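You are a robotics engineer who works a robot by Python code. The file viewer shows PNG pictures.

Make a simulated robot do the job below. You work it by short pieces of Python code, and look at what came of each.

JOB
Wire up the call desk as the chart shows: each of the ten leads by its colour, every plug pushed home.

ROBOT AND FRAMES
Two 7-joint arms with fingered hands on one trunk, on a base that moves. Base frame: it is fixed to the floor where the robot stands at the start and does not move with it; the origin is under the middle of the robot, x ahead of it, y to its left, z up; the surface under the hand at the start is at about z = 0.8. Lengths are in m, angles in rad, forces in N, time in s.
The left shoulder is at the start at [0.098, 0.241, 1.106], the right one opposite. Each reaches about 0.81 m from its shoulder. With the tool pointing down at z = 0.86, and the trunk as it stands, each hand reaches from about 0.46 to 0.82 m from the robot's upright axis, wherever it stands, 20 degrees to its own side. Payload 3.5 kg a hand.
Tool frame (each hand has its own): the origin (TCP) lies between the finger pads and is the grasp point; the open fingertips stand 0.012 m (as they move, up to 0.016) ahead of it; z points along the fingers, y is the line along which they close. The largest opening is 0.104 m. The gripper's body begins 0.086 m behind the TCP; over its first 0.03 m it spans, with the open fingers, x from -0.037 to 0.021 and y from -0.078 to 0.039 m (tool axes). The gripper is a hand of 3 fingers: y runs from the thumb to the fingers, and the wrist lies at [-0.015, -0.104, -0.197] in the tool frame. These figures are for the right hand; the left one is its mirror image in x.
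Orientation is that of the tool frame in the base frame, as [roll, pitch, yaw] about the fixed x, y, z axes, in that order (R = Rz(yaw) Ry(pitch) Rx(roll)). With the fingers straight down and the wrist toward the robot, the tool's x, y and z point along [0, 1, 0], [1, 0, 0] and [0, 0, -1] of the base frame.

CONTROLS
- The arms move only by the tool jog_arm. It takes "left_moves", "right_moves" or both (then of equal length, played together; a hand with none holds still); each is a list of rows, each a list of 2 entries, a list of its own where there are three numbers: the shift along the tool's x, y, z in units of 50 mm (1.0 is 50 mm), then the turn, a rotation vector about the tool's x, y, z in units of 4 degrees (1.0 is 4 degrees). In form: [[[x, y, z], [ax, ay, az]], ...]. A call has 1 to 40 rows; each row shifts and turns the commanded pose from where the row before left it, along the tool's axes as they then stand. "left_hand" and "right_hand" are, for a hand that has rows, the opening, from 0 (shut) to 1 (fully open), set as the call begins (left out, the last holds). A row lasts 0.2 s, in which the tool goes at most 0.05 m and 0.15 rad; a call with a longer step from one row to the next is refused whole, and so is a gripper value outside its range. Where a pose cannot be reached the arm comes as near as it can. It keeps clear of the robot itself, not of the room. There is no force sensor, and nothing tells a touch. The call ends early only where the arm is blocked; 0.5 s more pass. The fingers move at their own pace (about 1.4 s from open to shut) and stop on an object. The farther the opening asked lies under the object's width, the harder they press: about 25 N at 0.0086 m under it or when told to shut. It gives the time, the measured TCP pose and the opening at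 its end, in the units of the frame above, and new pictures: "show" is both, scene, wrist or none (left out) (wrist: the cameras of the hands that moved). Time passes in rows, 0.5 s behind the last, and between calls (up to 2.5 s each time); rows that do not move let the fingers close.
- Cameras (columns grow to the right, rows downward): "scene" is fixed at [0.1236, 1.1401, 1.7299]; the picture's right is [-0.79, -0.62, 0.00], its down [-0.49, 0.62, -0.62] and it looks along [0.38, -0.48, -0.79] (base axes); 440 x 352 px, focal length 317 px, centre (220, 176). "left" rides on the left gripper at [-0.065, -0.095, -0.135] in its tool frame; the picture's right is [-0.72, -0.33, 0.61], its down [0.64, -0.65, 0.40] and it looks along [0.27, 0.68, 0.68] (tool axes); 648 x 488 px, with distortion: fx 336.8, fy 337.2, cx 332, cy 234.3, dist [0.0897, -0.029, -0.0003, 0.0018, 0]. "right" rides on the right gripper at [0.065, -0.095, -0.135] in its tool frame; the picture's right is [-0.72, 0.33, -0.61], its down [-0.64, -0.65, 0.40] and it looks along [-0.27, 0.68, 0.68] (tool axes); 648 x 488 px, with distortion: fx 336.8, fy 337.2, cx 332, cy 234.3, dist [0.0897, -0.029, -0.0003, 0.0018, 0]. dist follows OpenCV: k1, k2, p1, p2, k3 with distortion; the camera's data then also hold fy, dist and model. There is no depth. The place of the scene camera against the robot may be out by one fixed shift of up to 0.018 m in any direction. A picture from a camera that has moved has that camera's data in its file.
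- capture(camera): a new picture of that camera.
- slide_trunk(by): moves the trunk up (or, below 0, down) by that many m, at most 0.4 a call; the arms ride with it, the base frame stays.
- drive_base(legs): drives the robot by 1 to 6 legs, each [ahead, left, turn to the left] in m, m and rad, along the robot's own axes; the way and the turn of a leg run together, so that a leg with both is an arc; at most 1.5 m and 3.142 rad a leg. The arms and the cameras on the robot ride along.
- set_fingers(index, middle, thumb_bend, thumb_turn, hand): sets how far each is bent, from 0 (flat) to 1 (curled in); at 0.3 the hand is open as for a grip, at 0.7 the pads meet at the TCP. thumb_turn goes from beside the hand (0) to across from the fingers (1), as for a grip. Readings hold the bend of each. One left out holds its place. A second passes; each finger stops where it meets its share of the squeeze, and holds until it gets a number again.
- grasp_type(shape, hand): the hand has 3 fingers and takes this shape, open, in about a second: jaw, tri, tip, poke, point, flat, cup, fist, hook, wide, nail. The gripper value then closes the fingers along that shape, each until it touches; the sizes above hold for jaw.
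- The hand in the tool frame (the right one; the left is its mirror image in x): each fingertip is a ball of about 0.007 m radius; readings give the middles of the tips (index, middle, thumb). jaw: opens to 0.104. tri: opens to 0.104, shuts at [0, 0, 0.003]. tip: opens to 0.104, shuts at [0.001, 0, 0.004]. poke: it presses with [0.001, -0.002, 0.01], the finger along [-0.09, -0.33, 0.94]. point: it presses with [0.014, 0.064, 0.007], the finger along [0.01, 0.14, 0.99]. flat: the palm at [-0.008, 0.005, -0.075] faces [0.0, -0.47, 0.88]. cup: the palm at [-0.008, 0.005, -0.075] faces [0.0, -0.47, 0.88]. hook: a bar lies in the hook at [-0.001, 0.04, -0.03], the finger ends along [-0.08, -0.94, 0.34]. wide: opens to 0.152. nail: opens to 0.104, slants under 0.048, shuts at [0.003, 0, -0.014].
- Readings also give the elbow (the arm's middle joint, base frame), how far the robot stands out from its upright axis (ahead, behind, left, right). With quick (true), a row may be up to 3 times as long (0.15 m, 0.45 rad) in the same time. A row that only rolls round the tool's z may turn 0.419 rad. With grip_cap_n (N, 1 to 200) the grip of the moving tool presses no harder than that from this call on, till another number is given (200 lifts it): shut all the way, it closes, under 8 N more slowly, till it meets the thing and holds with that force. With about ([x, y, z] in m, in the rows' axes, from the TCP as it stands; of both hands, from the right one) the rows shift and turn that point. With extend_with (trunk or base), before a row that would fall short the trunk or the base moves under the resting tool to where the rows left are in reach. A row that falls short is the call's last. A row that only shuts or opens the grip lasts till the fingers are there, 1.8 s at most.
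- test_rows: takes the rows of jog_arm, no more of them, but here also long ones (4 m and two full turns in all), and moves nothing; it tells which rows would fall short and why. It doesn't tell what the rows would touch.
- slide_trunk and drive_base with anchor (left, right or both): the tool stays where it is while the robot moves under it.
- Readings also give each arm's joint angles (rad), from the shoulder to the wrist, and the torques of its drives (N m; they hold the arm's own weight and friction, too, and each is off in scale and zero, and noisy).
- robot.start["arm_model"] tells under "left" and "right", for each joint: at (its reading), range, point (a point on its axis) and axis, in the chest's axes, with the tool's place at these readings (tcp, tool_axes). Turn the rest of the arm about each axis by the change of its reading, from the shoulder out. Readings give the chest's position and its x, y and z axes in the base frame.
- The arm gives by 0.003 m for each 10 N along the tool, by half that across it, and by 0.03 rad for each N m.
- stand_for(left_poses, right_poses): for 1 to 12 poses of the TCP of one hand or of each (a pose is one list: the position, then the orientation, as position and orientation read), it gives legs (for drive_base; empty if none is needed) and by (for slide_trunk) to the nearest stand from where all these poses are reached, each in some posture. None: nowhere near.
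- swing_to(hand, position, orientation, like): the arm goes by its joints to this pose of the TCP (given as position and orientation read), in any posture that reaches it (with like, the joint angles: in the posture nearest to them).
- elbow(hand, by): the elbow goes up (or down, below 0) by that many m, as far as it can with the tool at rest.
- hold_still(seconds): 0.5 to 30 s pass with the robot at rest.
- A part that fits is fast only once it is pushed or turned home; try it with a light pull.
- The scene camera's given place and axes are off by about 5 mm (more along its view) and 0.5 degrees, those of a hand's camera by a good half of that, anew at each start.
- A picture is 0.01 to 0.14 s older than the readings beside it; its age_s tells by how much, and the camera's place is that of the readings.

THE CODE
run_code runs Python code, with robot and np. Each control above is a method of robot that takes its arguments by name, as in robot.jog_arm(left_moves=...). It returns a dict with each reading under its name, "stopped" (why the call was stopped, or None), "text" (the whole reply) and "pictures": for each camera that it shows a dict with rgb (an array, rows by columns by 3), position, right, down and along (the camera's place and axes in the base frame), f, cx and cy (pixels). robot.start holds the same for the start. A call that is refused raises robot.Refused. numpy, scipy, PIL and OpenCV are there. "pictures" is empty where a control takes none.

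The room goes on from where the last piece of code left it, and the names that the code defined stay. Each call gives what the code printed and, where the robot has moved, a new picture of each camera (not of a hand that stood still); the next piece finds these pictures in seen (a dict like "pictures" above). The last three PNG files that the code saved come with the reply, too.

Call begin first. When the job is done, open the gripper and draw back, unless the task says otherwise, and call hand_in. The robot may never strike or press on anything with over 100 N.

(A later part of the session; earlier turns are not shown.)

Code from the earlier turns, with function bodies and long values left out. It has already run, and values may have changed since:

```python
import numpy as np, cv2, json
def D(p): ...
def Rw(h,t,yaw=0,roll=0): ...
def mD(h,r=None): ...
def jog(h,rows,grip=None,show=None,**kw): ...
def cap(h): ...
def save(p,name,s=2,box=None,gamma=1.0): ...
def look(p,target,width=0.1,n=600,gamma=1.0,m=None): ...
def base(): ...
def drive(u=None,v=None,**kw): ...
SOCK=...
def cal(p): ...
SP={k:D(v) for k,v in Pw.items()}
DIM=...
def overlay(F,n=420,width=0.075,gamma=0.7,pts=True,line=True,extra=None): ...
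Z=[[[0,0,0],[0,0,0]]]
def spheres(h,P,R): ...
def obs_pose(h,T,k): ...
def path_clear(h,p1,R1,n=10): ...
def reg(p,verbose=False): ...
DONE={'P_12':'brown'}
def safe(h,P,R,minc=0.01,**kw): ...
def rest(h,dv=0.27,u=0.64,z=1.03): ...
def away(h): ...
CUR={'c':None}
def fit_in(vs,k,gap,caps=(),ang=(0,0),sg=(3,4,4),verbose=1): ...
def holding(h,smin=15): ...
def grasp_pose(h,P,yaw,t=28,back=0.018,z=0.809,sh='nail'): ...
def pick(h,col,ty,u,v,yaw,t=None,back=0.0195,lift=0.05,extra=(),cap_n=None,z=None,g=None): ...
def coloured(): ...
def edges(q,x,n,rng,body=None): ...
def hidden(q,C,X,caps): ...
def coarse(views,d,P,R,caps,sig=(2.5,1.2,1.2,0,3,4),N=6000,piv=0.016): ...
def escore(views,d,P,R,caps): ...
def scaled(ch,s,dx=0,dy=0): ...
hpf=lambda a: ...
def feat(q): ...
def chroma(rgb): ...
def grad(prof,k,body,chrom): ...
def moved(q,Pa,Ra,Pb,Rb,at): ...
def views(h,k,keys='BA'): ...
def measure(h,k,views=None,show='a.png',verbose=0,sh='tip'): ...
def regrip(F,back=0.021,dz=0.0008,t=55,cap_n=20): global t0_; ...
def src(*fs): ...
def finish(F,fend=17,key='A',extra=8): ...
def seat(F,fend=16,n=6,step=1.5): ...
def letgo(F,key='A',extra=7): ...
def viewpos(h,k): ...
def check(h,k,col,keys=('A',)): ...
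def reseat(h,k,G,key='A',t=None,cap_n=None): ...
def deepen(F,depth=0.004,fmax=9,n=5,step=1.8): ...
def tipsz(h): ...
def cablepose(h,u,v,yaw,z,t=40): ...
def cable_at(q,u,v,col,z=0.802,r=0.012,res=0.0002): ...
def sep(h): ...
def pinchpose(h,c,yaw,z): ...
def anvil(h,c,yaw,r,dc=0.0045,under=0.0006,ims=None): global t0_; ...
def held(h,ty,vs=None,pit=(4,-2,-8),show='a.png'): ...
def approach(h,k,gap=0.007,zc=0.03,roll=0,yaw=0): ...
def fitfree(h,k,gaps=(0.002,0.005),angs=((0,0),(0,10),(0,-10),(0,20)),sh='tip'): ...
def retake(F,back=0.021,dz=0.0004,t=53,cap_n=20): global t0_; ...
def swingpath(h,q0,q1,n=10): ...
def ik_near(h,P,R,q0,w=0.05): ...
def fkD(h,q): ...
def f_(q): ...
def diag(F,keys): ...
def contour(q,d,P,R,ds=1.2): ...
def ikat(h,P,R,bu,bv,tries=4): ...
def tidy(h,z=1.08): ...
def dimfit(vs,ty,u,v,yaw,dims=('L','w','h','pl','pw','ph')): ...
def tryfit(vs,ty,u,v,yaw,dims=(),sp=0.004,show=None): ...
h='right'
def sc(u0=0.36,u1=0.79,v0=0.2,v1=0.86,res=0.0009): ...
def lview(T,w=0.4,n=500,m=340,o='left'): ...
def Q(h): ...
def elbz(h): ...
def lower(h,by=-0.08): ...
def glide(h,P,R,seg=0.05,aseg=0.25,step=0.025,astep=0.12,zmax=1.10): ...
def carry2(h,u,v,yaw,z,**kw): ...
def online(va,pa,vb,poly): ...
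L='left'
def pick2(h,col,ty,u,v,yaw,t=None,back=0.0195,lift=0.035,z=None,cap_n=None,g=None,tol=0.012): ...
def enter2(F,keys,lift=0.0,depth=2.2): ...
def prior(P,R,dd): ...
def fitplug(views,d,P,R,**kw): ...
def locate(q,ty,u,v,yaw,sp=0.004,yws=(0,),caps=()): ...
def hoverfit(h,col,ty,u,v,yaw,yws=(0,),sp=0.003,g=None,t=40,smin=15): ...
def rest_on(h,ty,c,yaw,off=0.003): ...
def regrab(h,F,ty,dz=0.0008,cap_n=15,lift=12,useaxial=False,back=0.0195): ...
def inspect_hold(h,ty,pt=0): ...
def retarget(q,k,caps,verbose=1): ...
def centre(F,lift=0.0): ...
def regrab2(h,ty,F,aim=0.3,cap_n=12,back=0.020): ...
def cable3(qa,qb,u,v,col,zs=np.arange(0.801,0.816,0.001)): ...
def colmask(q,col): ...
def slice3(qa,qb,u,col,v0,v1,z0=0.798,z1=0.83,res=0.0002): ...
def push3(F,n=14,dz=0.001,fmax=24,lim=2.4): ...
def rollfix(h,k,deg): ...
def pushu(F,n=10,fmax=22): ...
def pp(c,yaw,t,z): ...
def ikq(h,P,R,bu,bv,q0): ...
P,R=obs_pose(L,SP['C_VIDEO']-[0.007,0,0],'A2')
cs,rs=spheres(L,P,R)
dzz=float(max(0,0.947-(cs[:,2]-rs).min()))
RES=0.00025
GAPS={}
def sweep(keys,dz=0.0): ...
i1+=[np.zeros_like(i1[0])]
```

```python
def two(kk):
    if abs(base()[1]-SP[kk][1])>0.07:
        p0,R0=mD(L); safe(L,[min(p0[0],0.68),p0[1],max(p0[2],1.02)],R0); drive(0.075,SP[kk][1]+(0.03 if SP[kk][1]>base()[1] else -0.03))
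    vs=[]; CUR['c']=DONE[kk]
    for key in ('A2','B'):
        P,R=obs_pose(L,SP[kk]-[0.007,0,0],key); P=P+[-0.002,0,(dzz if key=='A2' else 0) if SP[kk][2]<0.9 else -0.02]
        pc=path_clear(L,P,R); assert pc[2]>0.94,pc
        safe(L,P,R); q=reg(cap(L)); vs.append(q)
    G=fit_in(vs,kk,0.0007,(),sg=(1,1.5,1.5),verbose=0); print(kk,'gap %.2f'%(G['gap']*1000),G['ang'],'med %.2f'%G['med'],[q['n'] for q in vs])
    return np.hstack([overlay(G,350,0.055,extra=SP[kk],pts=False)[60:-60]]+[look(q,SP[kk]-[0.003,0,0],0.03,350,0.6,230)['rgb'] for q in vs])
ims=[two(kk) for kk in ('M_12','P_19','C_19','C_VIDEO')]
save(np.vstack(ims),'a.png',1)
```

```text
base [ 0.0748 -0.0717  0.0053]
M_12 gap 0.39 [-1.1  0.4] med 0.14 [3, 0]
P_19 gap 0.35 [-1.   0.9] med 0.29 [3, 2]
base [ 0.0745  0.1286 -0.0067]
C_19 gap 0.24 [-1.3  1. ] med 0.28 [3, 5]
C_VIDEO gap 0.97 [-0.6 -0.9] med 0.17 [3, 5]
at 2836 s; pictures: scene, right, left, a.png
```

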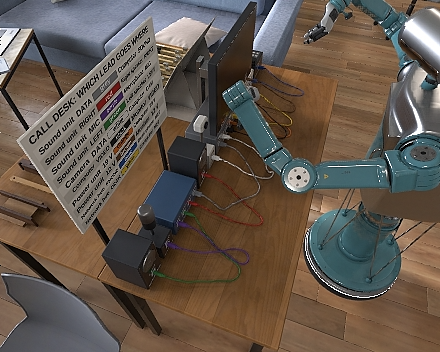

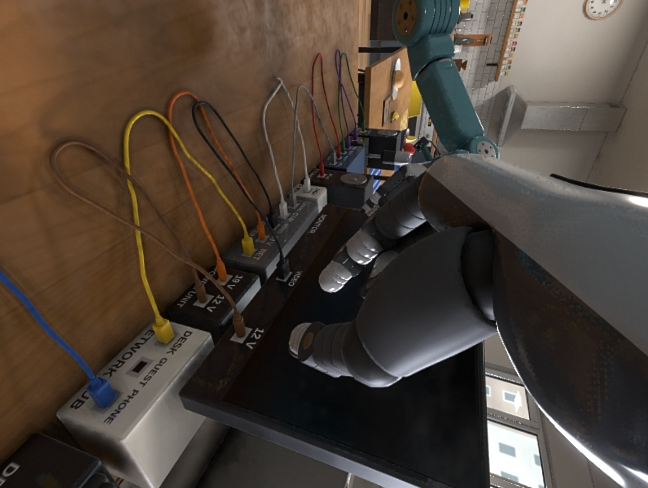

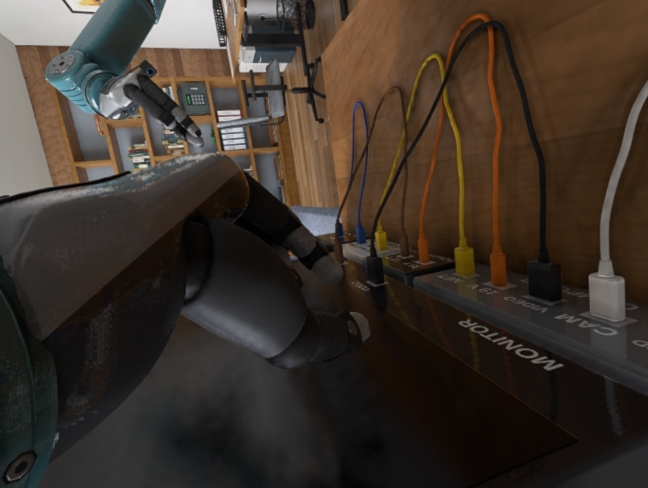

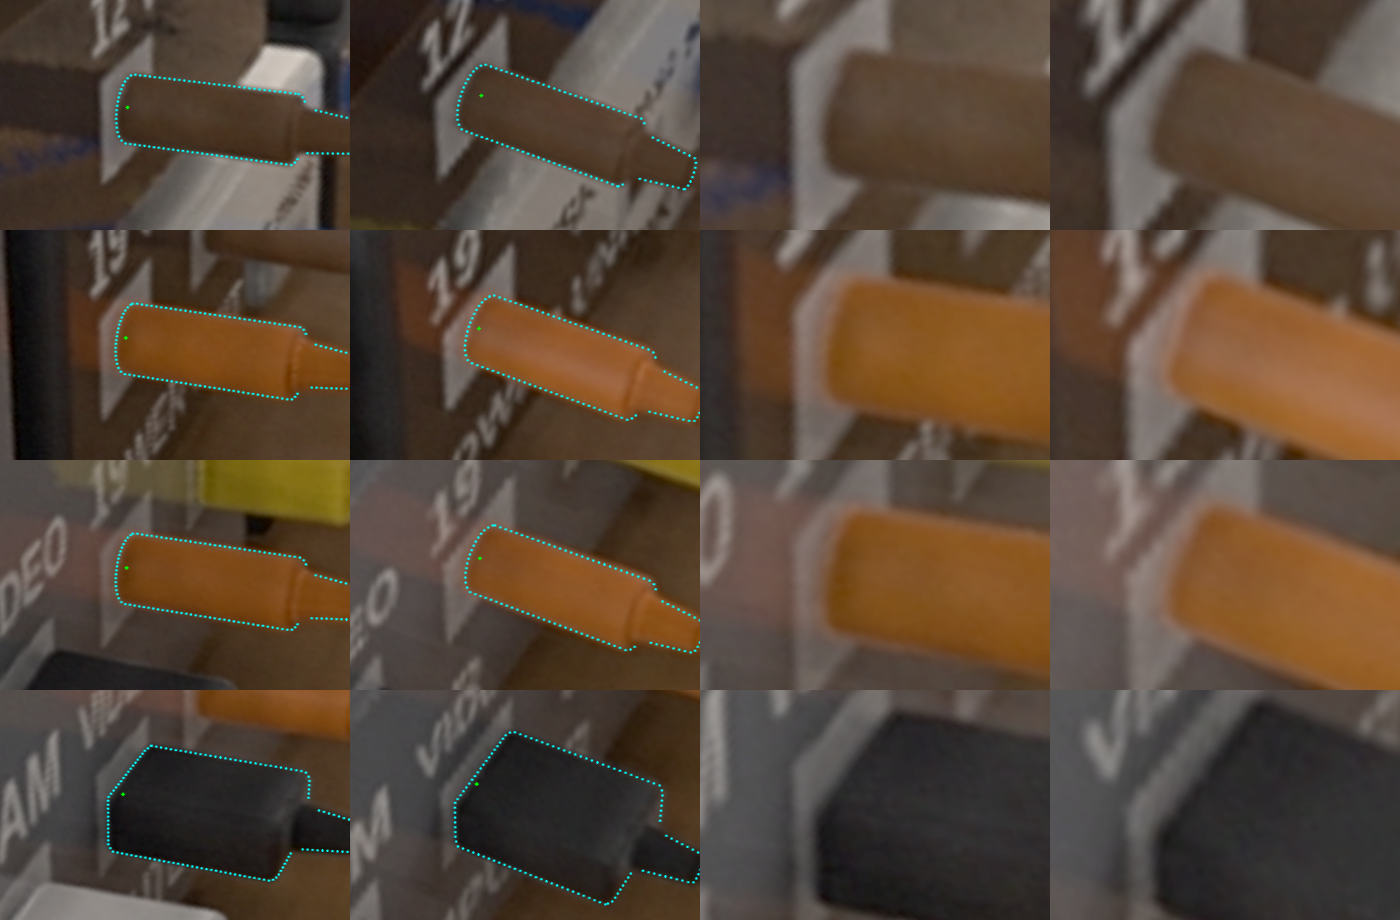

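```python
def two2(kk):
    vs=[]; CUR['c']=DONE[kk]
    for key in ('A2','B'):
        P,R=obs_pose(L,SP[kk]-[0.007,0,0],key); P=P+[-0.002,0,(dzz if key=='A2' else 0)]
        pc=path_clear(L,P,R); assert pc[2]>0.94,pc
        safe(L,P,R); q=reg(cap(L)); vs.append(q); print(D(q['position'])-SP[kk])
    G=fit_in(vs,kk,0.0007,(),sg=(1,1.5,1.5),verbose=0); print(kk,'gap %.2f'%(G['gap']*1000),G['ang'],'med %.2f'%G['med'],[q['n'] for q in vs])
    return G,np.hstack([look(q,SP[kk]-[0.014,0,0],0.055,700,0.45,400)['rgb'] for q in vs])
Gc,a=two2('C_VIDEO'); Gm,b=two2('M_VIDEO')
save(np.vstack([a,b]),'a.png',1); print(DIM['hdmi'])
```

```text
[-0.0844  0.2391  0.1348]
[-0.1092  0.1969  0.2247]
C_VIDEO gap 0.92 [-0.5 -1.1] med 0.20 [2, 5]
[-0.0855  0.2396  0.1343]
[-0.1057  0.1969  0.2249]
M_VIDEO gap -0.07 [-0.5  0.5] med 0.17 [0, 0]
{'round': False, 'L': 27.3, 'w': 19, 'h': 10.3, 'pl': 9.2, 'pw': 13.9, 'ph': 4.6, 's0': 7, 's1': 4.6, 'sl': 10}
at 2842 s; pictures: scene, left, a.png
```

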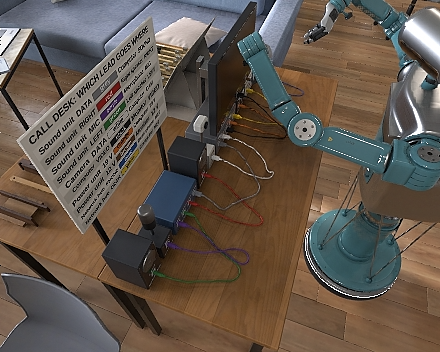

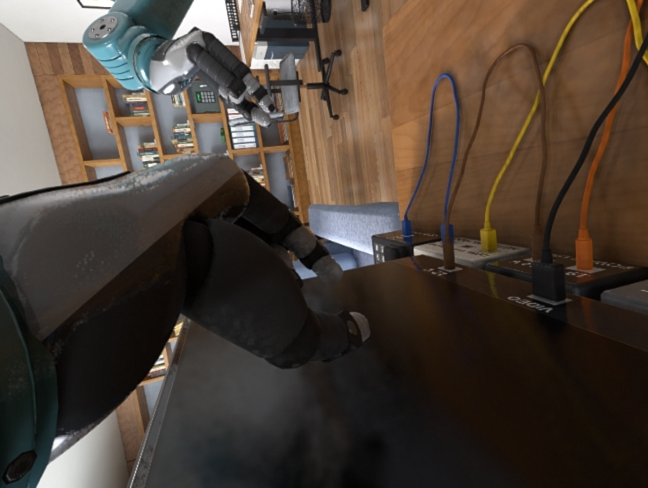

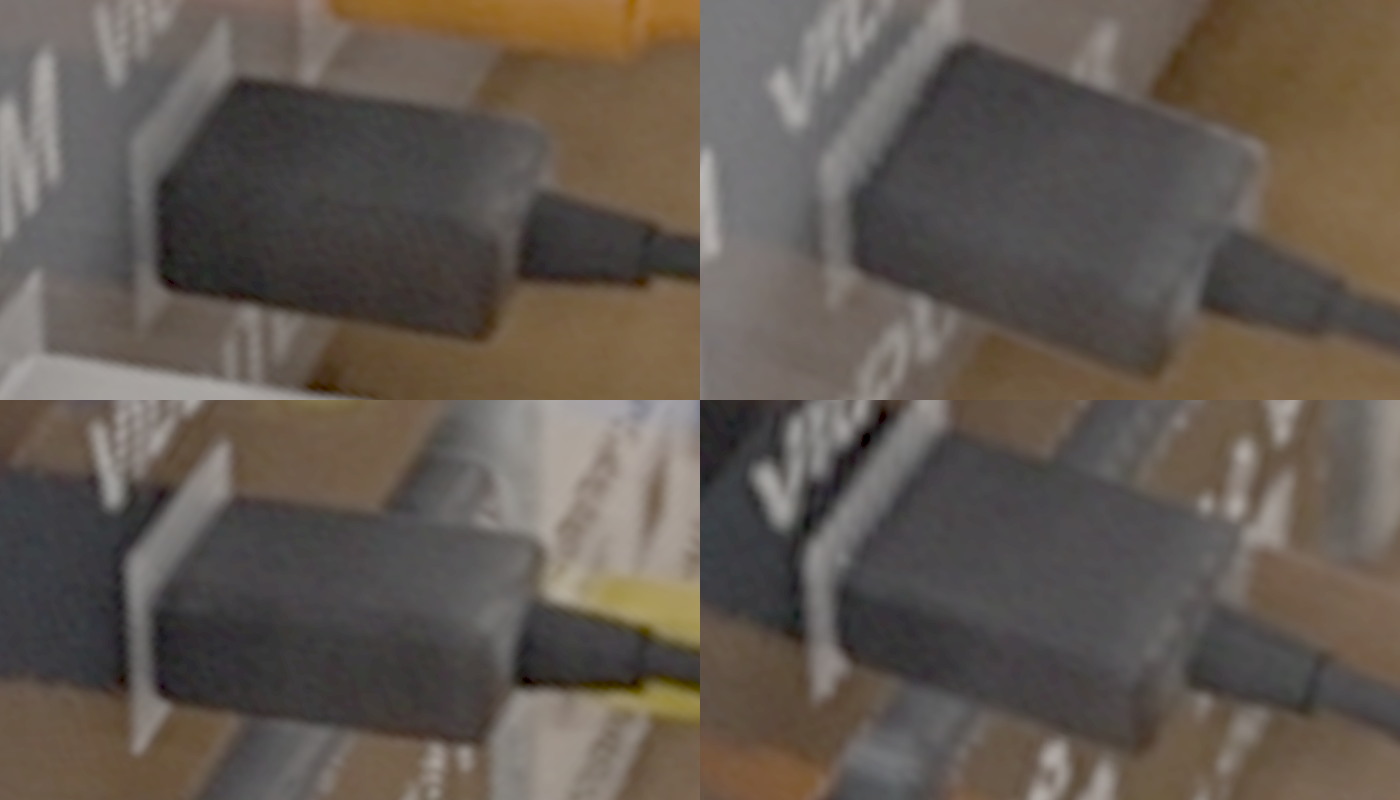

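```python
def sweep2(keys):
    out=[]
    for kk in keys:
        if abs(base()[1]-SP[kk][1])>0.07:
            p0,R0=mD(L); safe(L,[min(p0[0],0.68),p0[1],max(p0[2],1.02)],R0); drive(0.075,SP[kk][1]+0.03)
        vs=[]; CUR['c']=DONE[kk]
        for key in ('B','A2'):
            P,R=obs_pose(L,SP[kk]-[0.007,0,0],key); P=P+[-0.004,0,0.005]
            safe(L,P,R); vs.append(reg(cap(L)))
        G=fit_in(vs,kk,0.0007,(),sg=(1,1.5,1.5),verbose=0); GAPS[kk]=round(float(G['gap']*1000),1)
        im=look(vs[1],SP[kk]-[0.014,0,0],0.06,420,0.6,280)['rgb'].copy(); cv2.putText(im,'%s %.1f'%(kk,G['gap']*1000),(4,272),0,0.55,(0,255,255),1); out.append(im)
        print(kk,DONE[kk],'gap',GAPS[kk],G['ang'],'n',[q['n'] for q in vs])
    return out
i2=sweep2(['C_SOUND','CAMERA','RS','S_DATA','S_RIGHT','S_LEFT','S_MIC','MIC','LS'])
save(np.vstack([np.hstack(i2[j:j+3]) for j in (0,3,6)]),'a.png',1)
```

```text
base [0.0772 0.2478 0.0003]
C_SOUND grey gap 0.8 [-0.6  0.4] n [1, 2]
CAMERA white gap 0.1 [ 0.4 -0.2] n [3, 2]
base [0.0741 0.424  0.0043]
RS red gap 0.1 [-0.2 -0.2] n [3, 3]
S_DATA grey gap 0.2 [-1.   0.8] n [3, 3]
base [ 0.0788  0.5481 -0.0047]
S_RIGHT red gap 0.0 [-0.6  0.3] n [3, 3]
S_LEFT green gap 0.3 [-0.9 -0.2] n [3, 4]
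S_MIC purple gap 0.1 [-1.   0.7] n [3, 4]
base [ 0.0719  0.7054 -0.0077]
MIC purple gap 0.2 [-1.1  0.9] n [4, 4]
LS green gap 0.1 [-0.5  0.4] n [3, 5]
at 2880 s; pictures: scene, right, left, a.png
```

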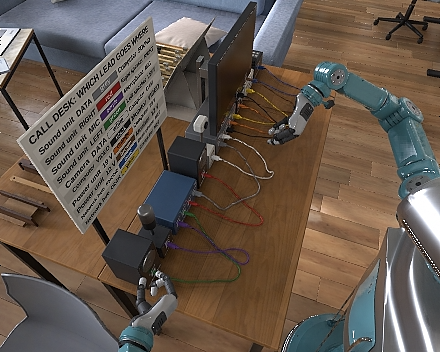

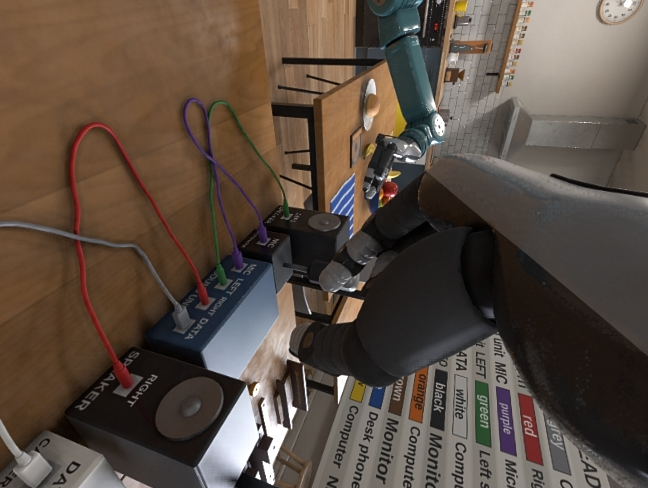

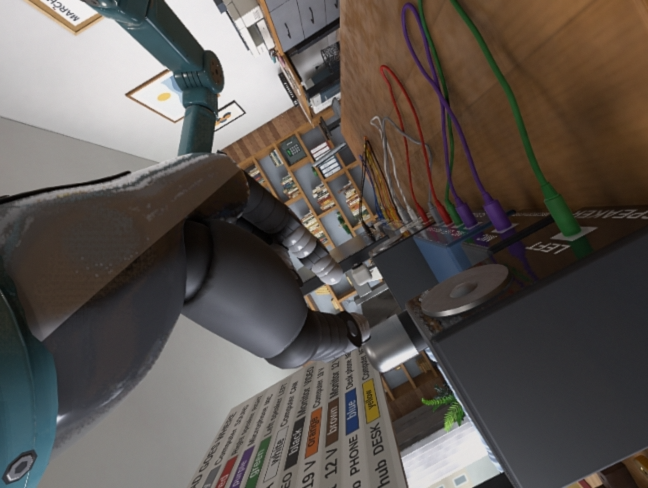

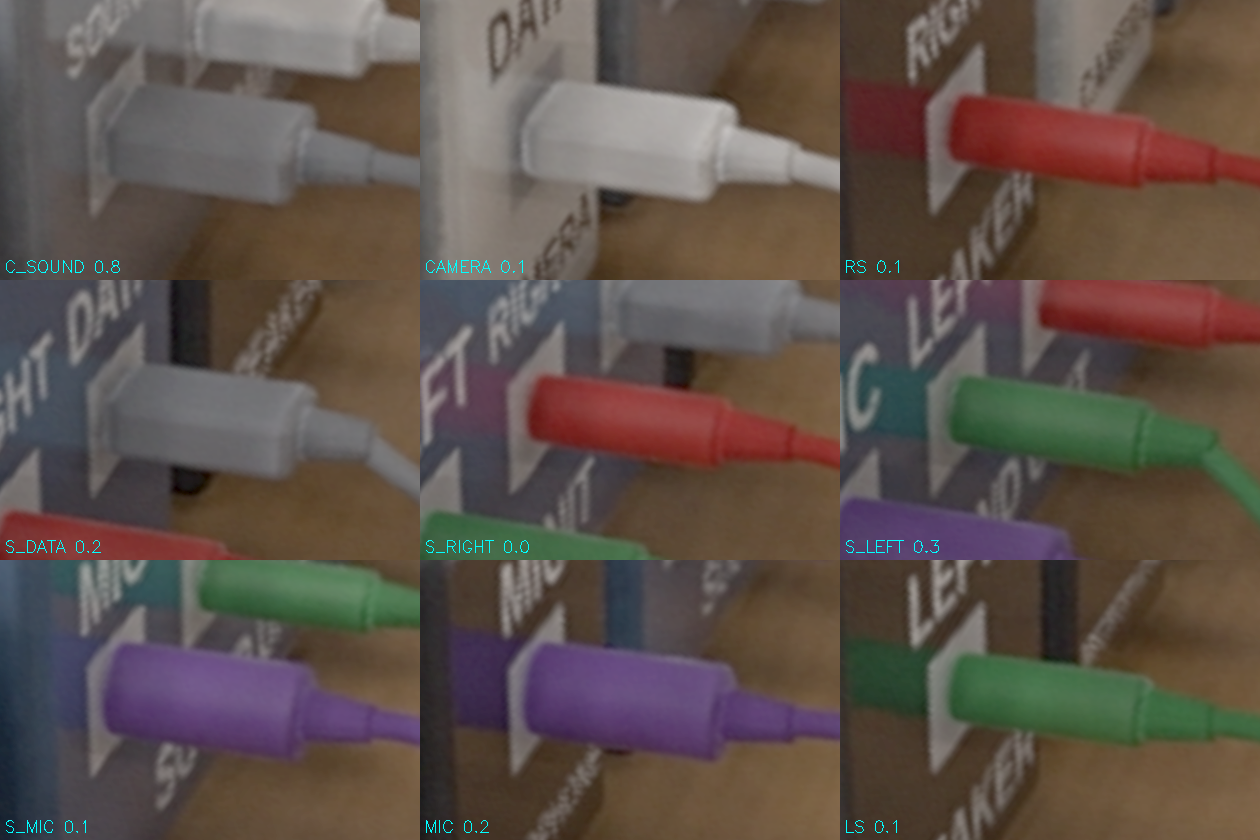

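```python
p0,R0=mD(L); safe(L,[0.66,p0[1]+0.05,1.06],R0); rest(L,u=0.58,dv=0.27,z=1.08)
drive(-0.10,0.40)
jog(L,Z,1.0,grip_cap_n=200); jog(h,Z,1.0,grip_cap_n=200)
glide(h,[0.45,0.22,1.12],Rw(h,70,-15))
q=cal(cap(h)); s=cap('scene')
save(look(q,[0.95,0.62,1.15],0.75,900,0.8,650)['rgb'],'a.png',1)
save(cv2.resize(s['rgb'],None,fx=3,fy=3,interpolation=cv2.INTER_CUBIC),'b.png',1)
print(mD(L)[0],mD(h)[0],base())
```

```text
base [-0.0947  0.394   0.0003]
[0.4122 0.667  1.079 ] [0.4504 0.2212 1.1185] (np.float64(-0.09619089262468757), np.float64(0.39540479533772205), np.float64(-0.0026909771506488656))
at 2898 s; pictures: scene, right, left, a.png, b.png
```

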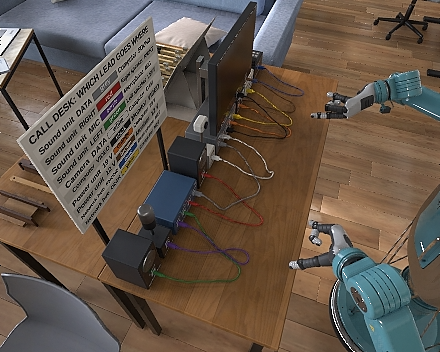

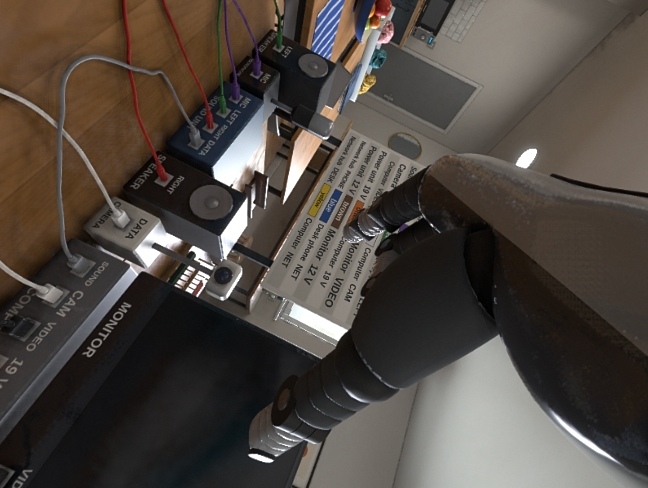

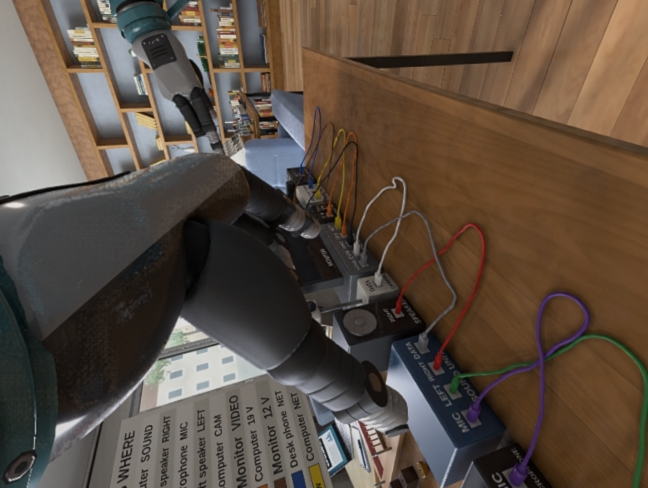

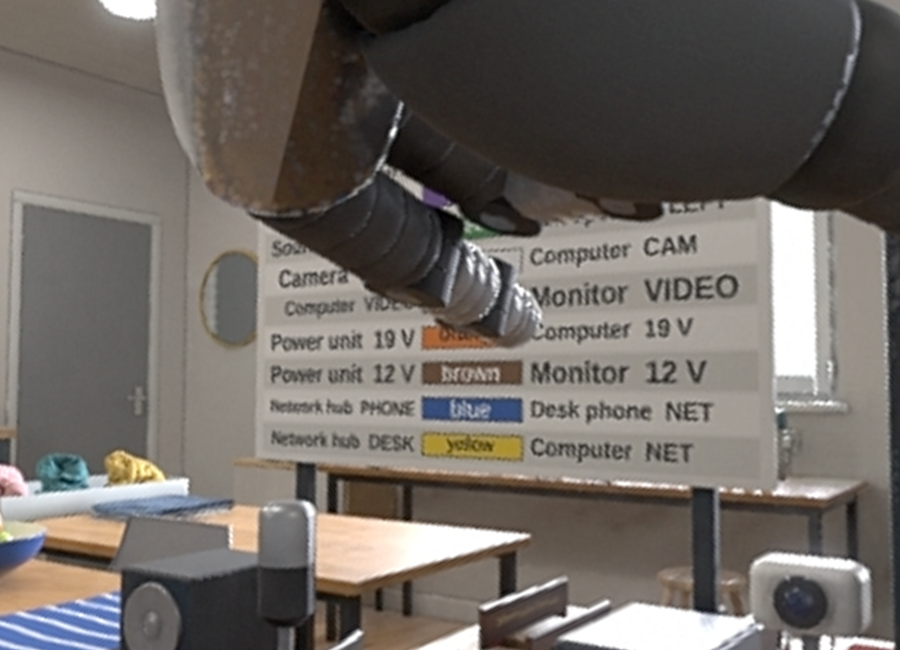

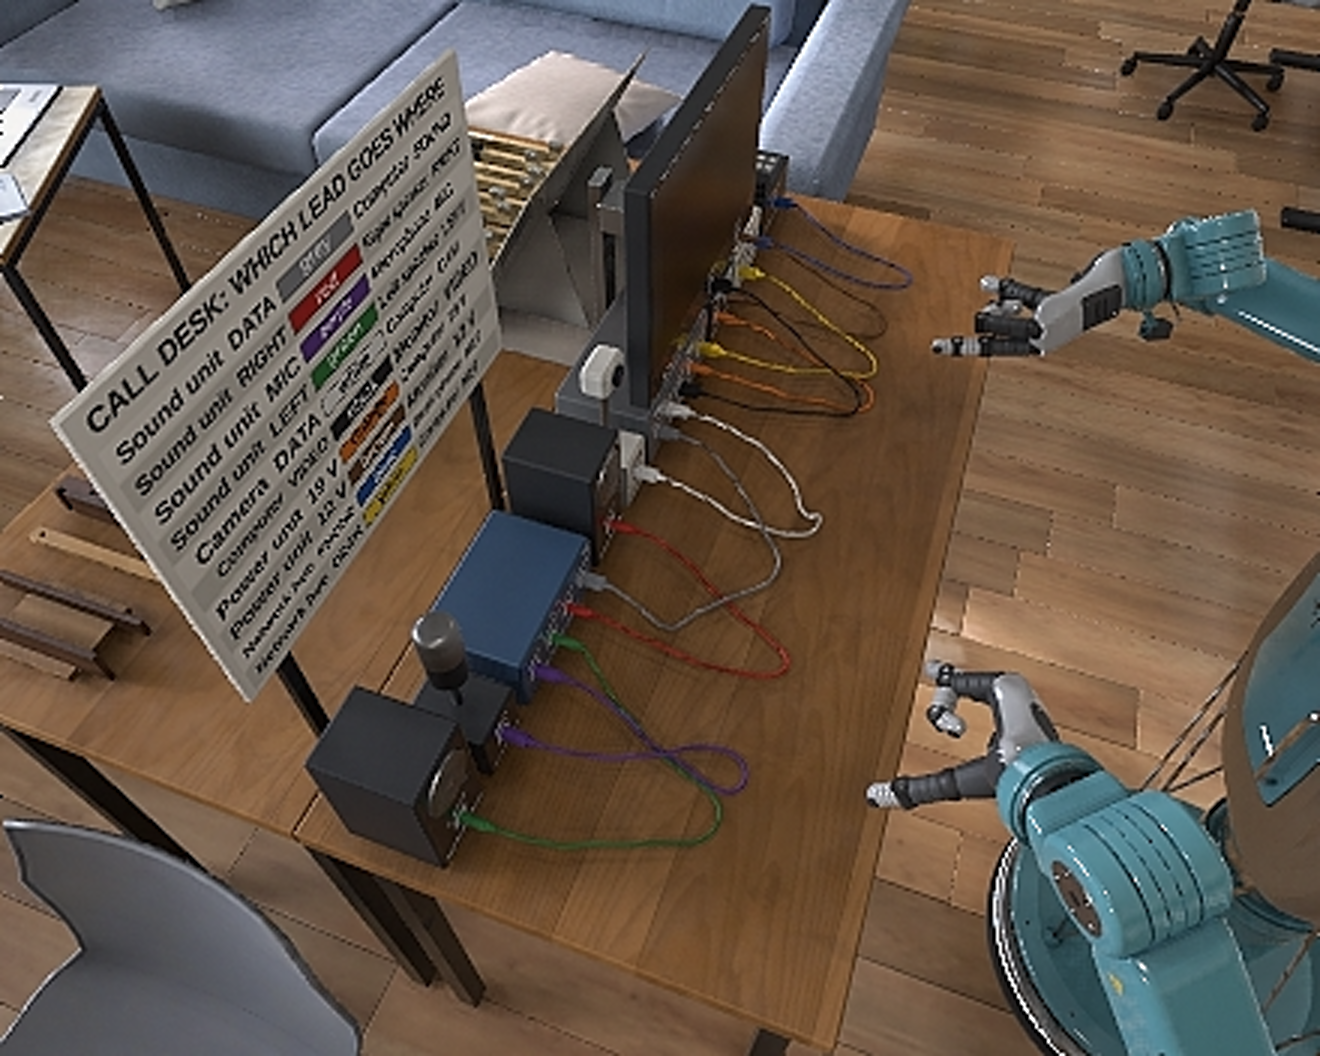

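Request:
hand_in()

```text
Handed in.
```

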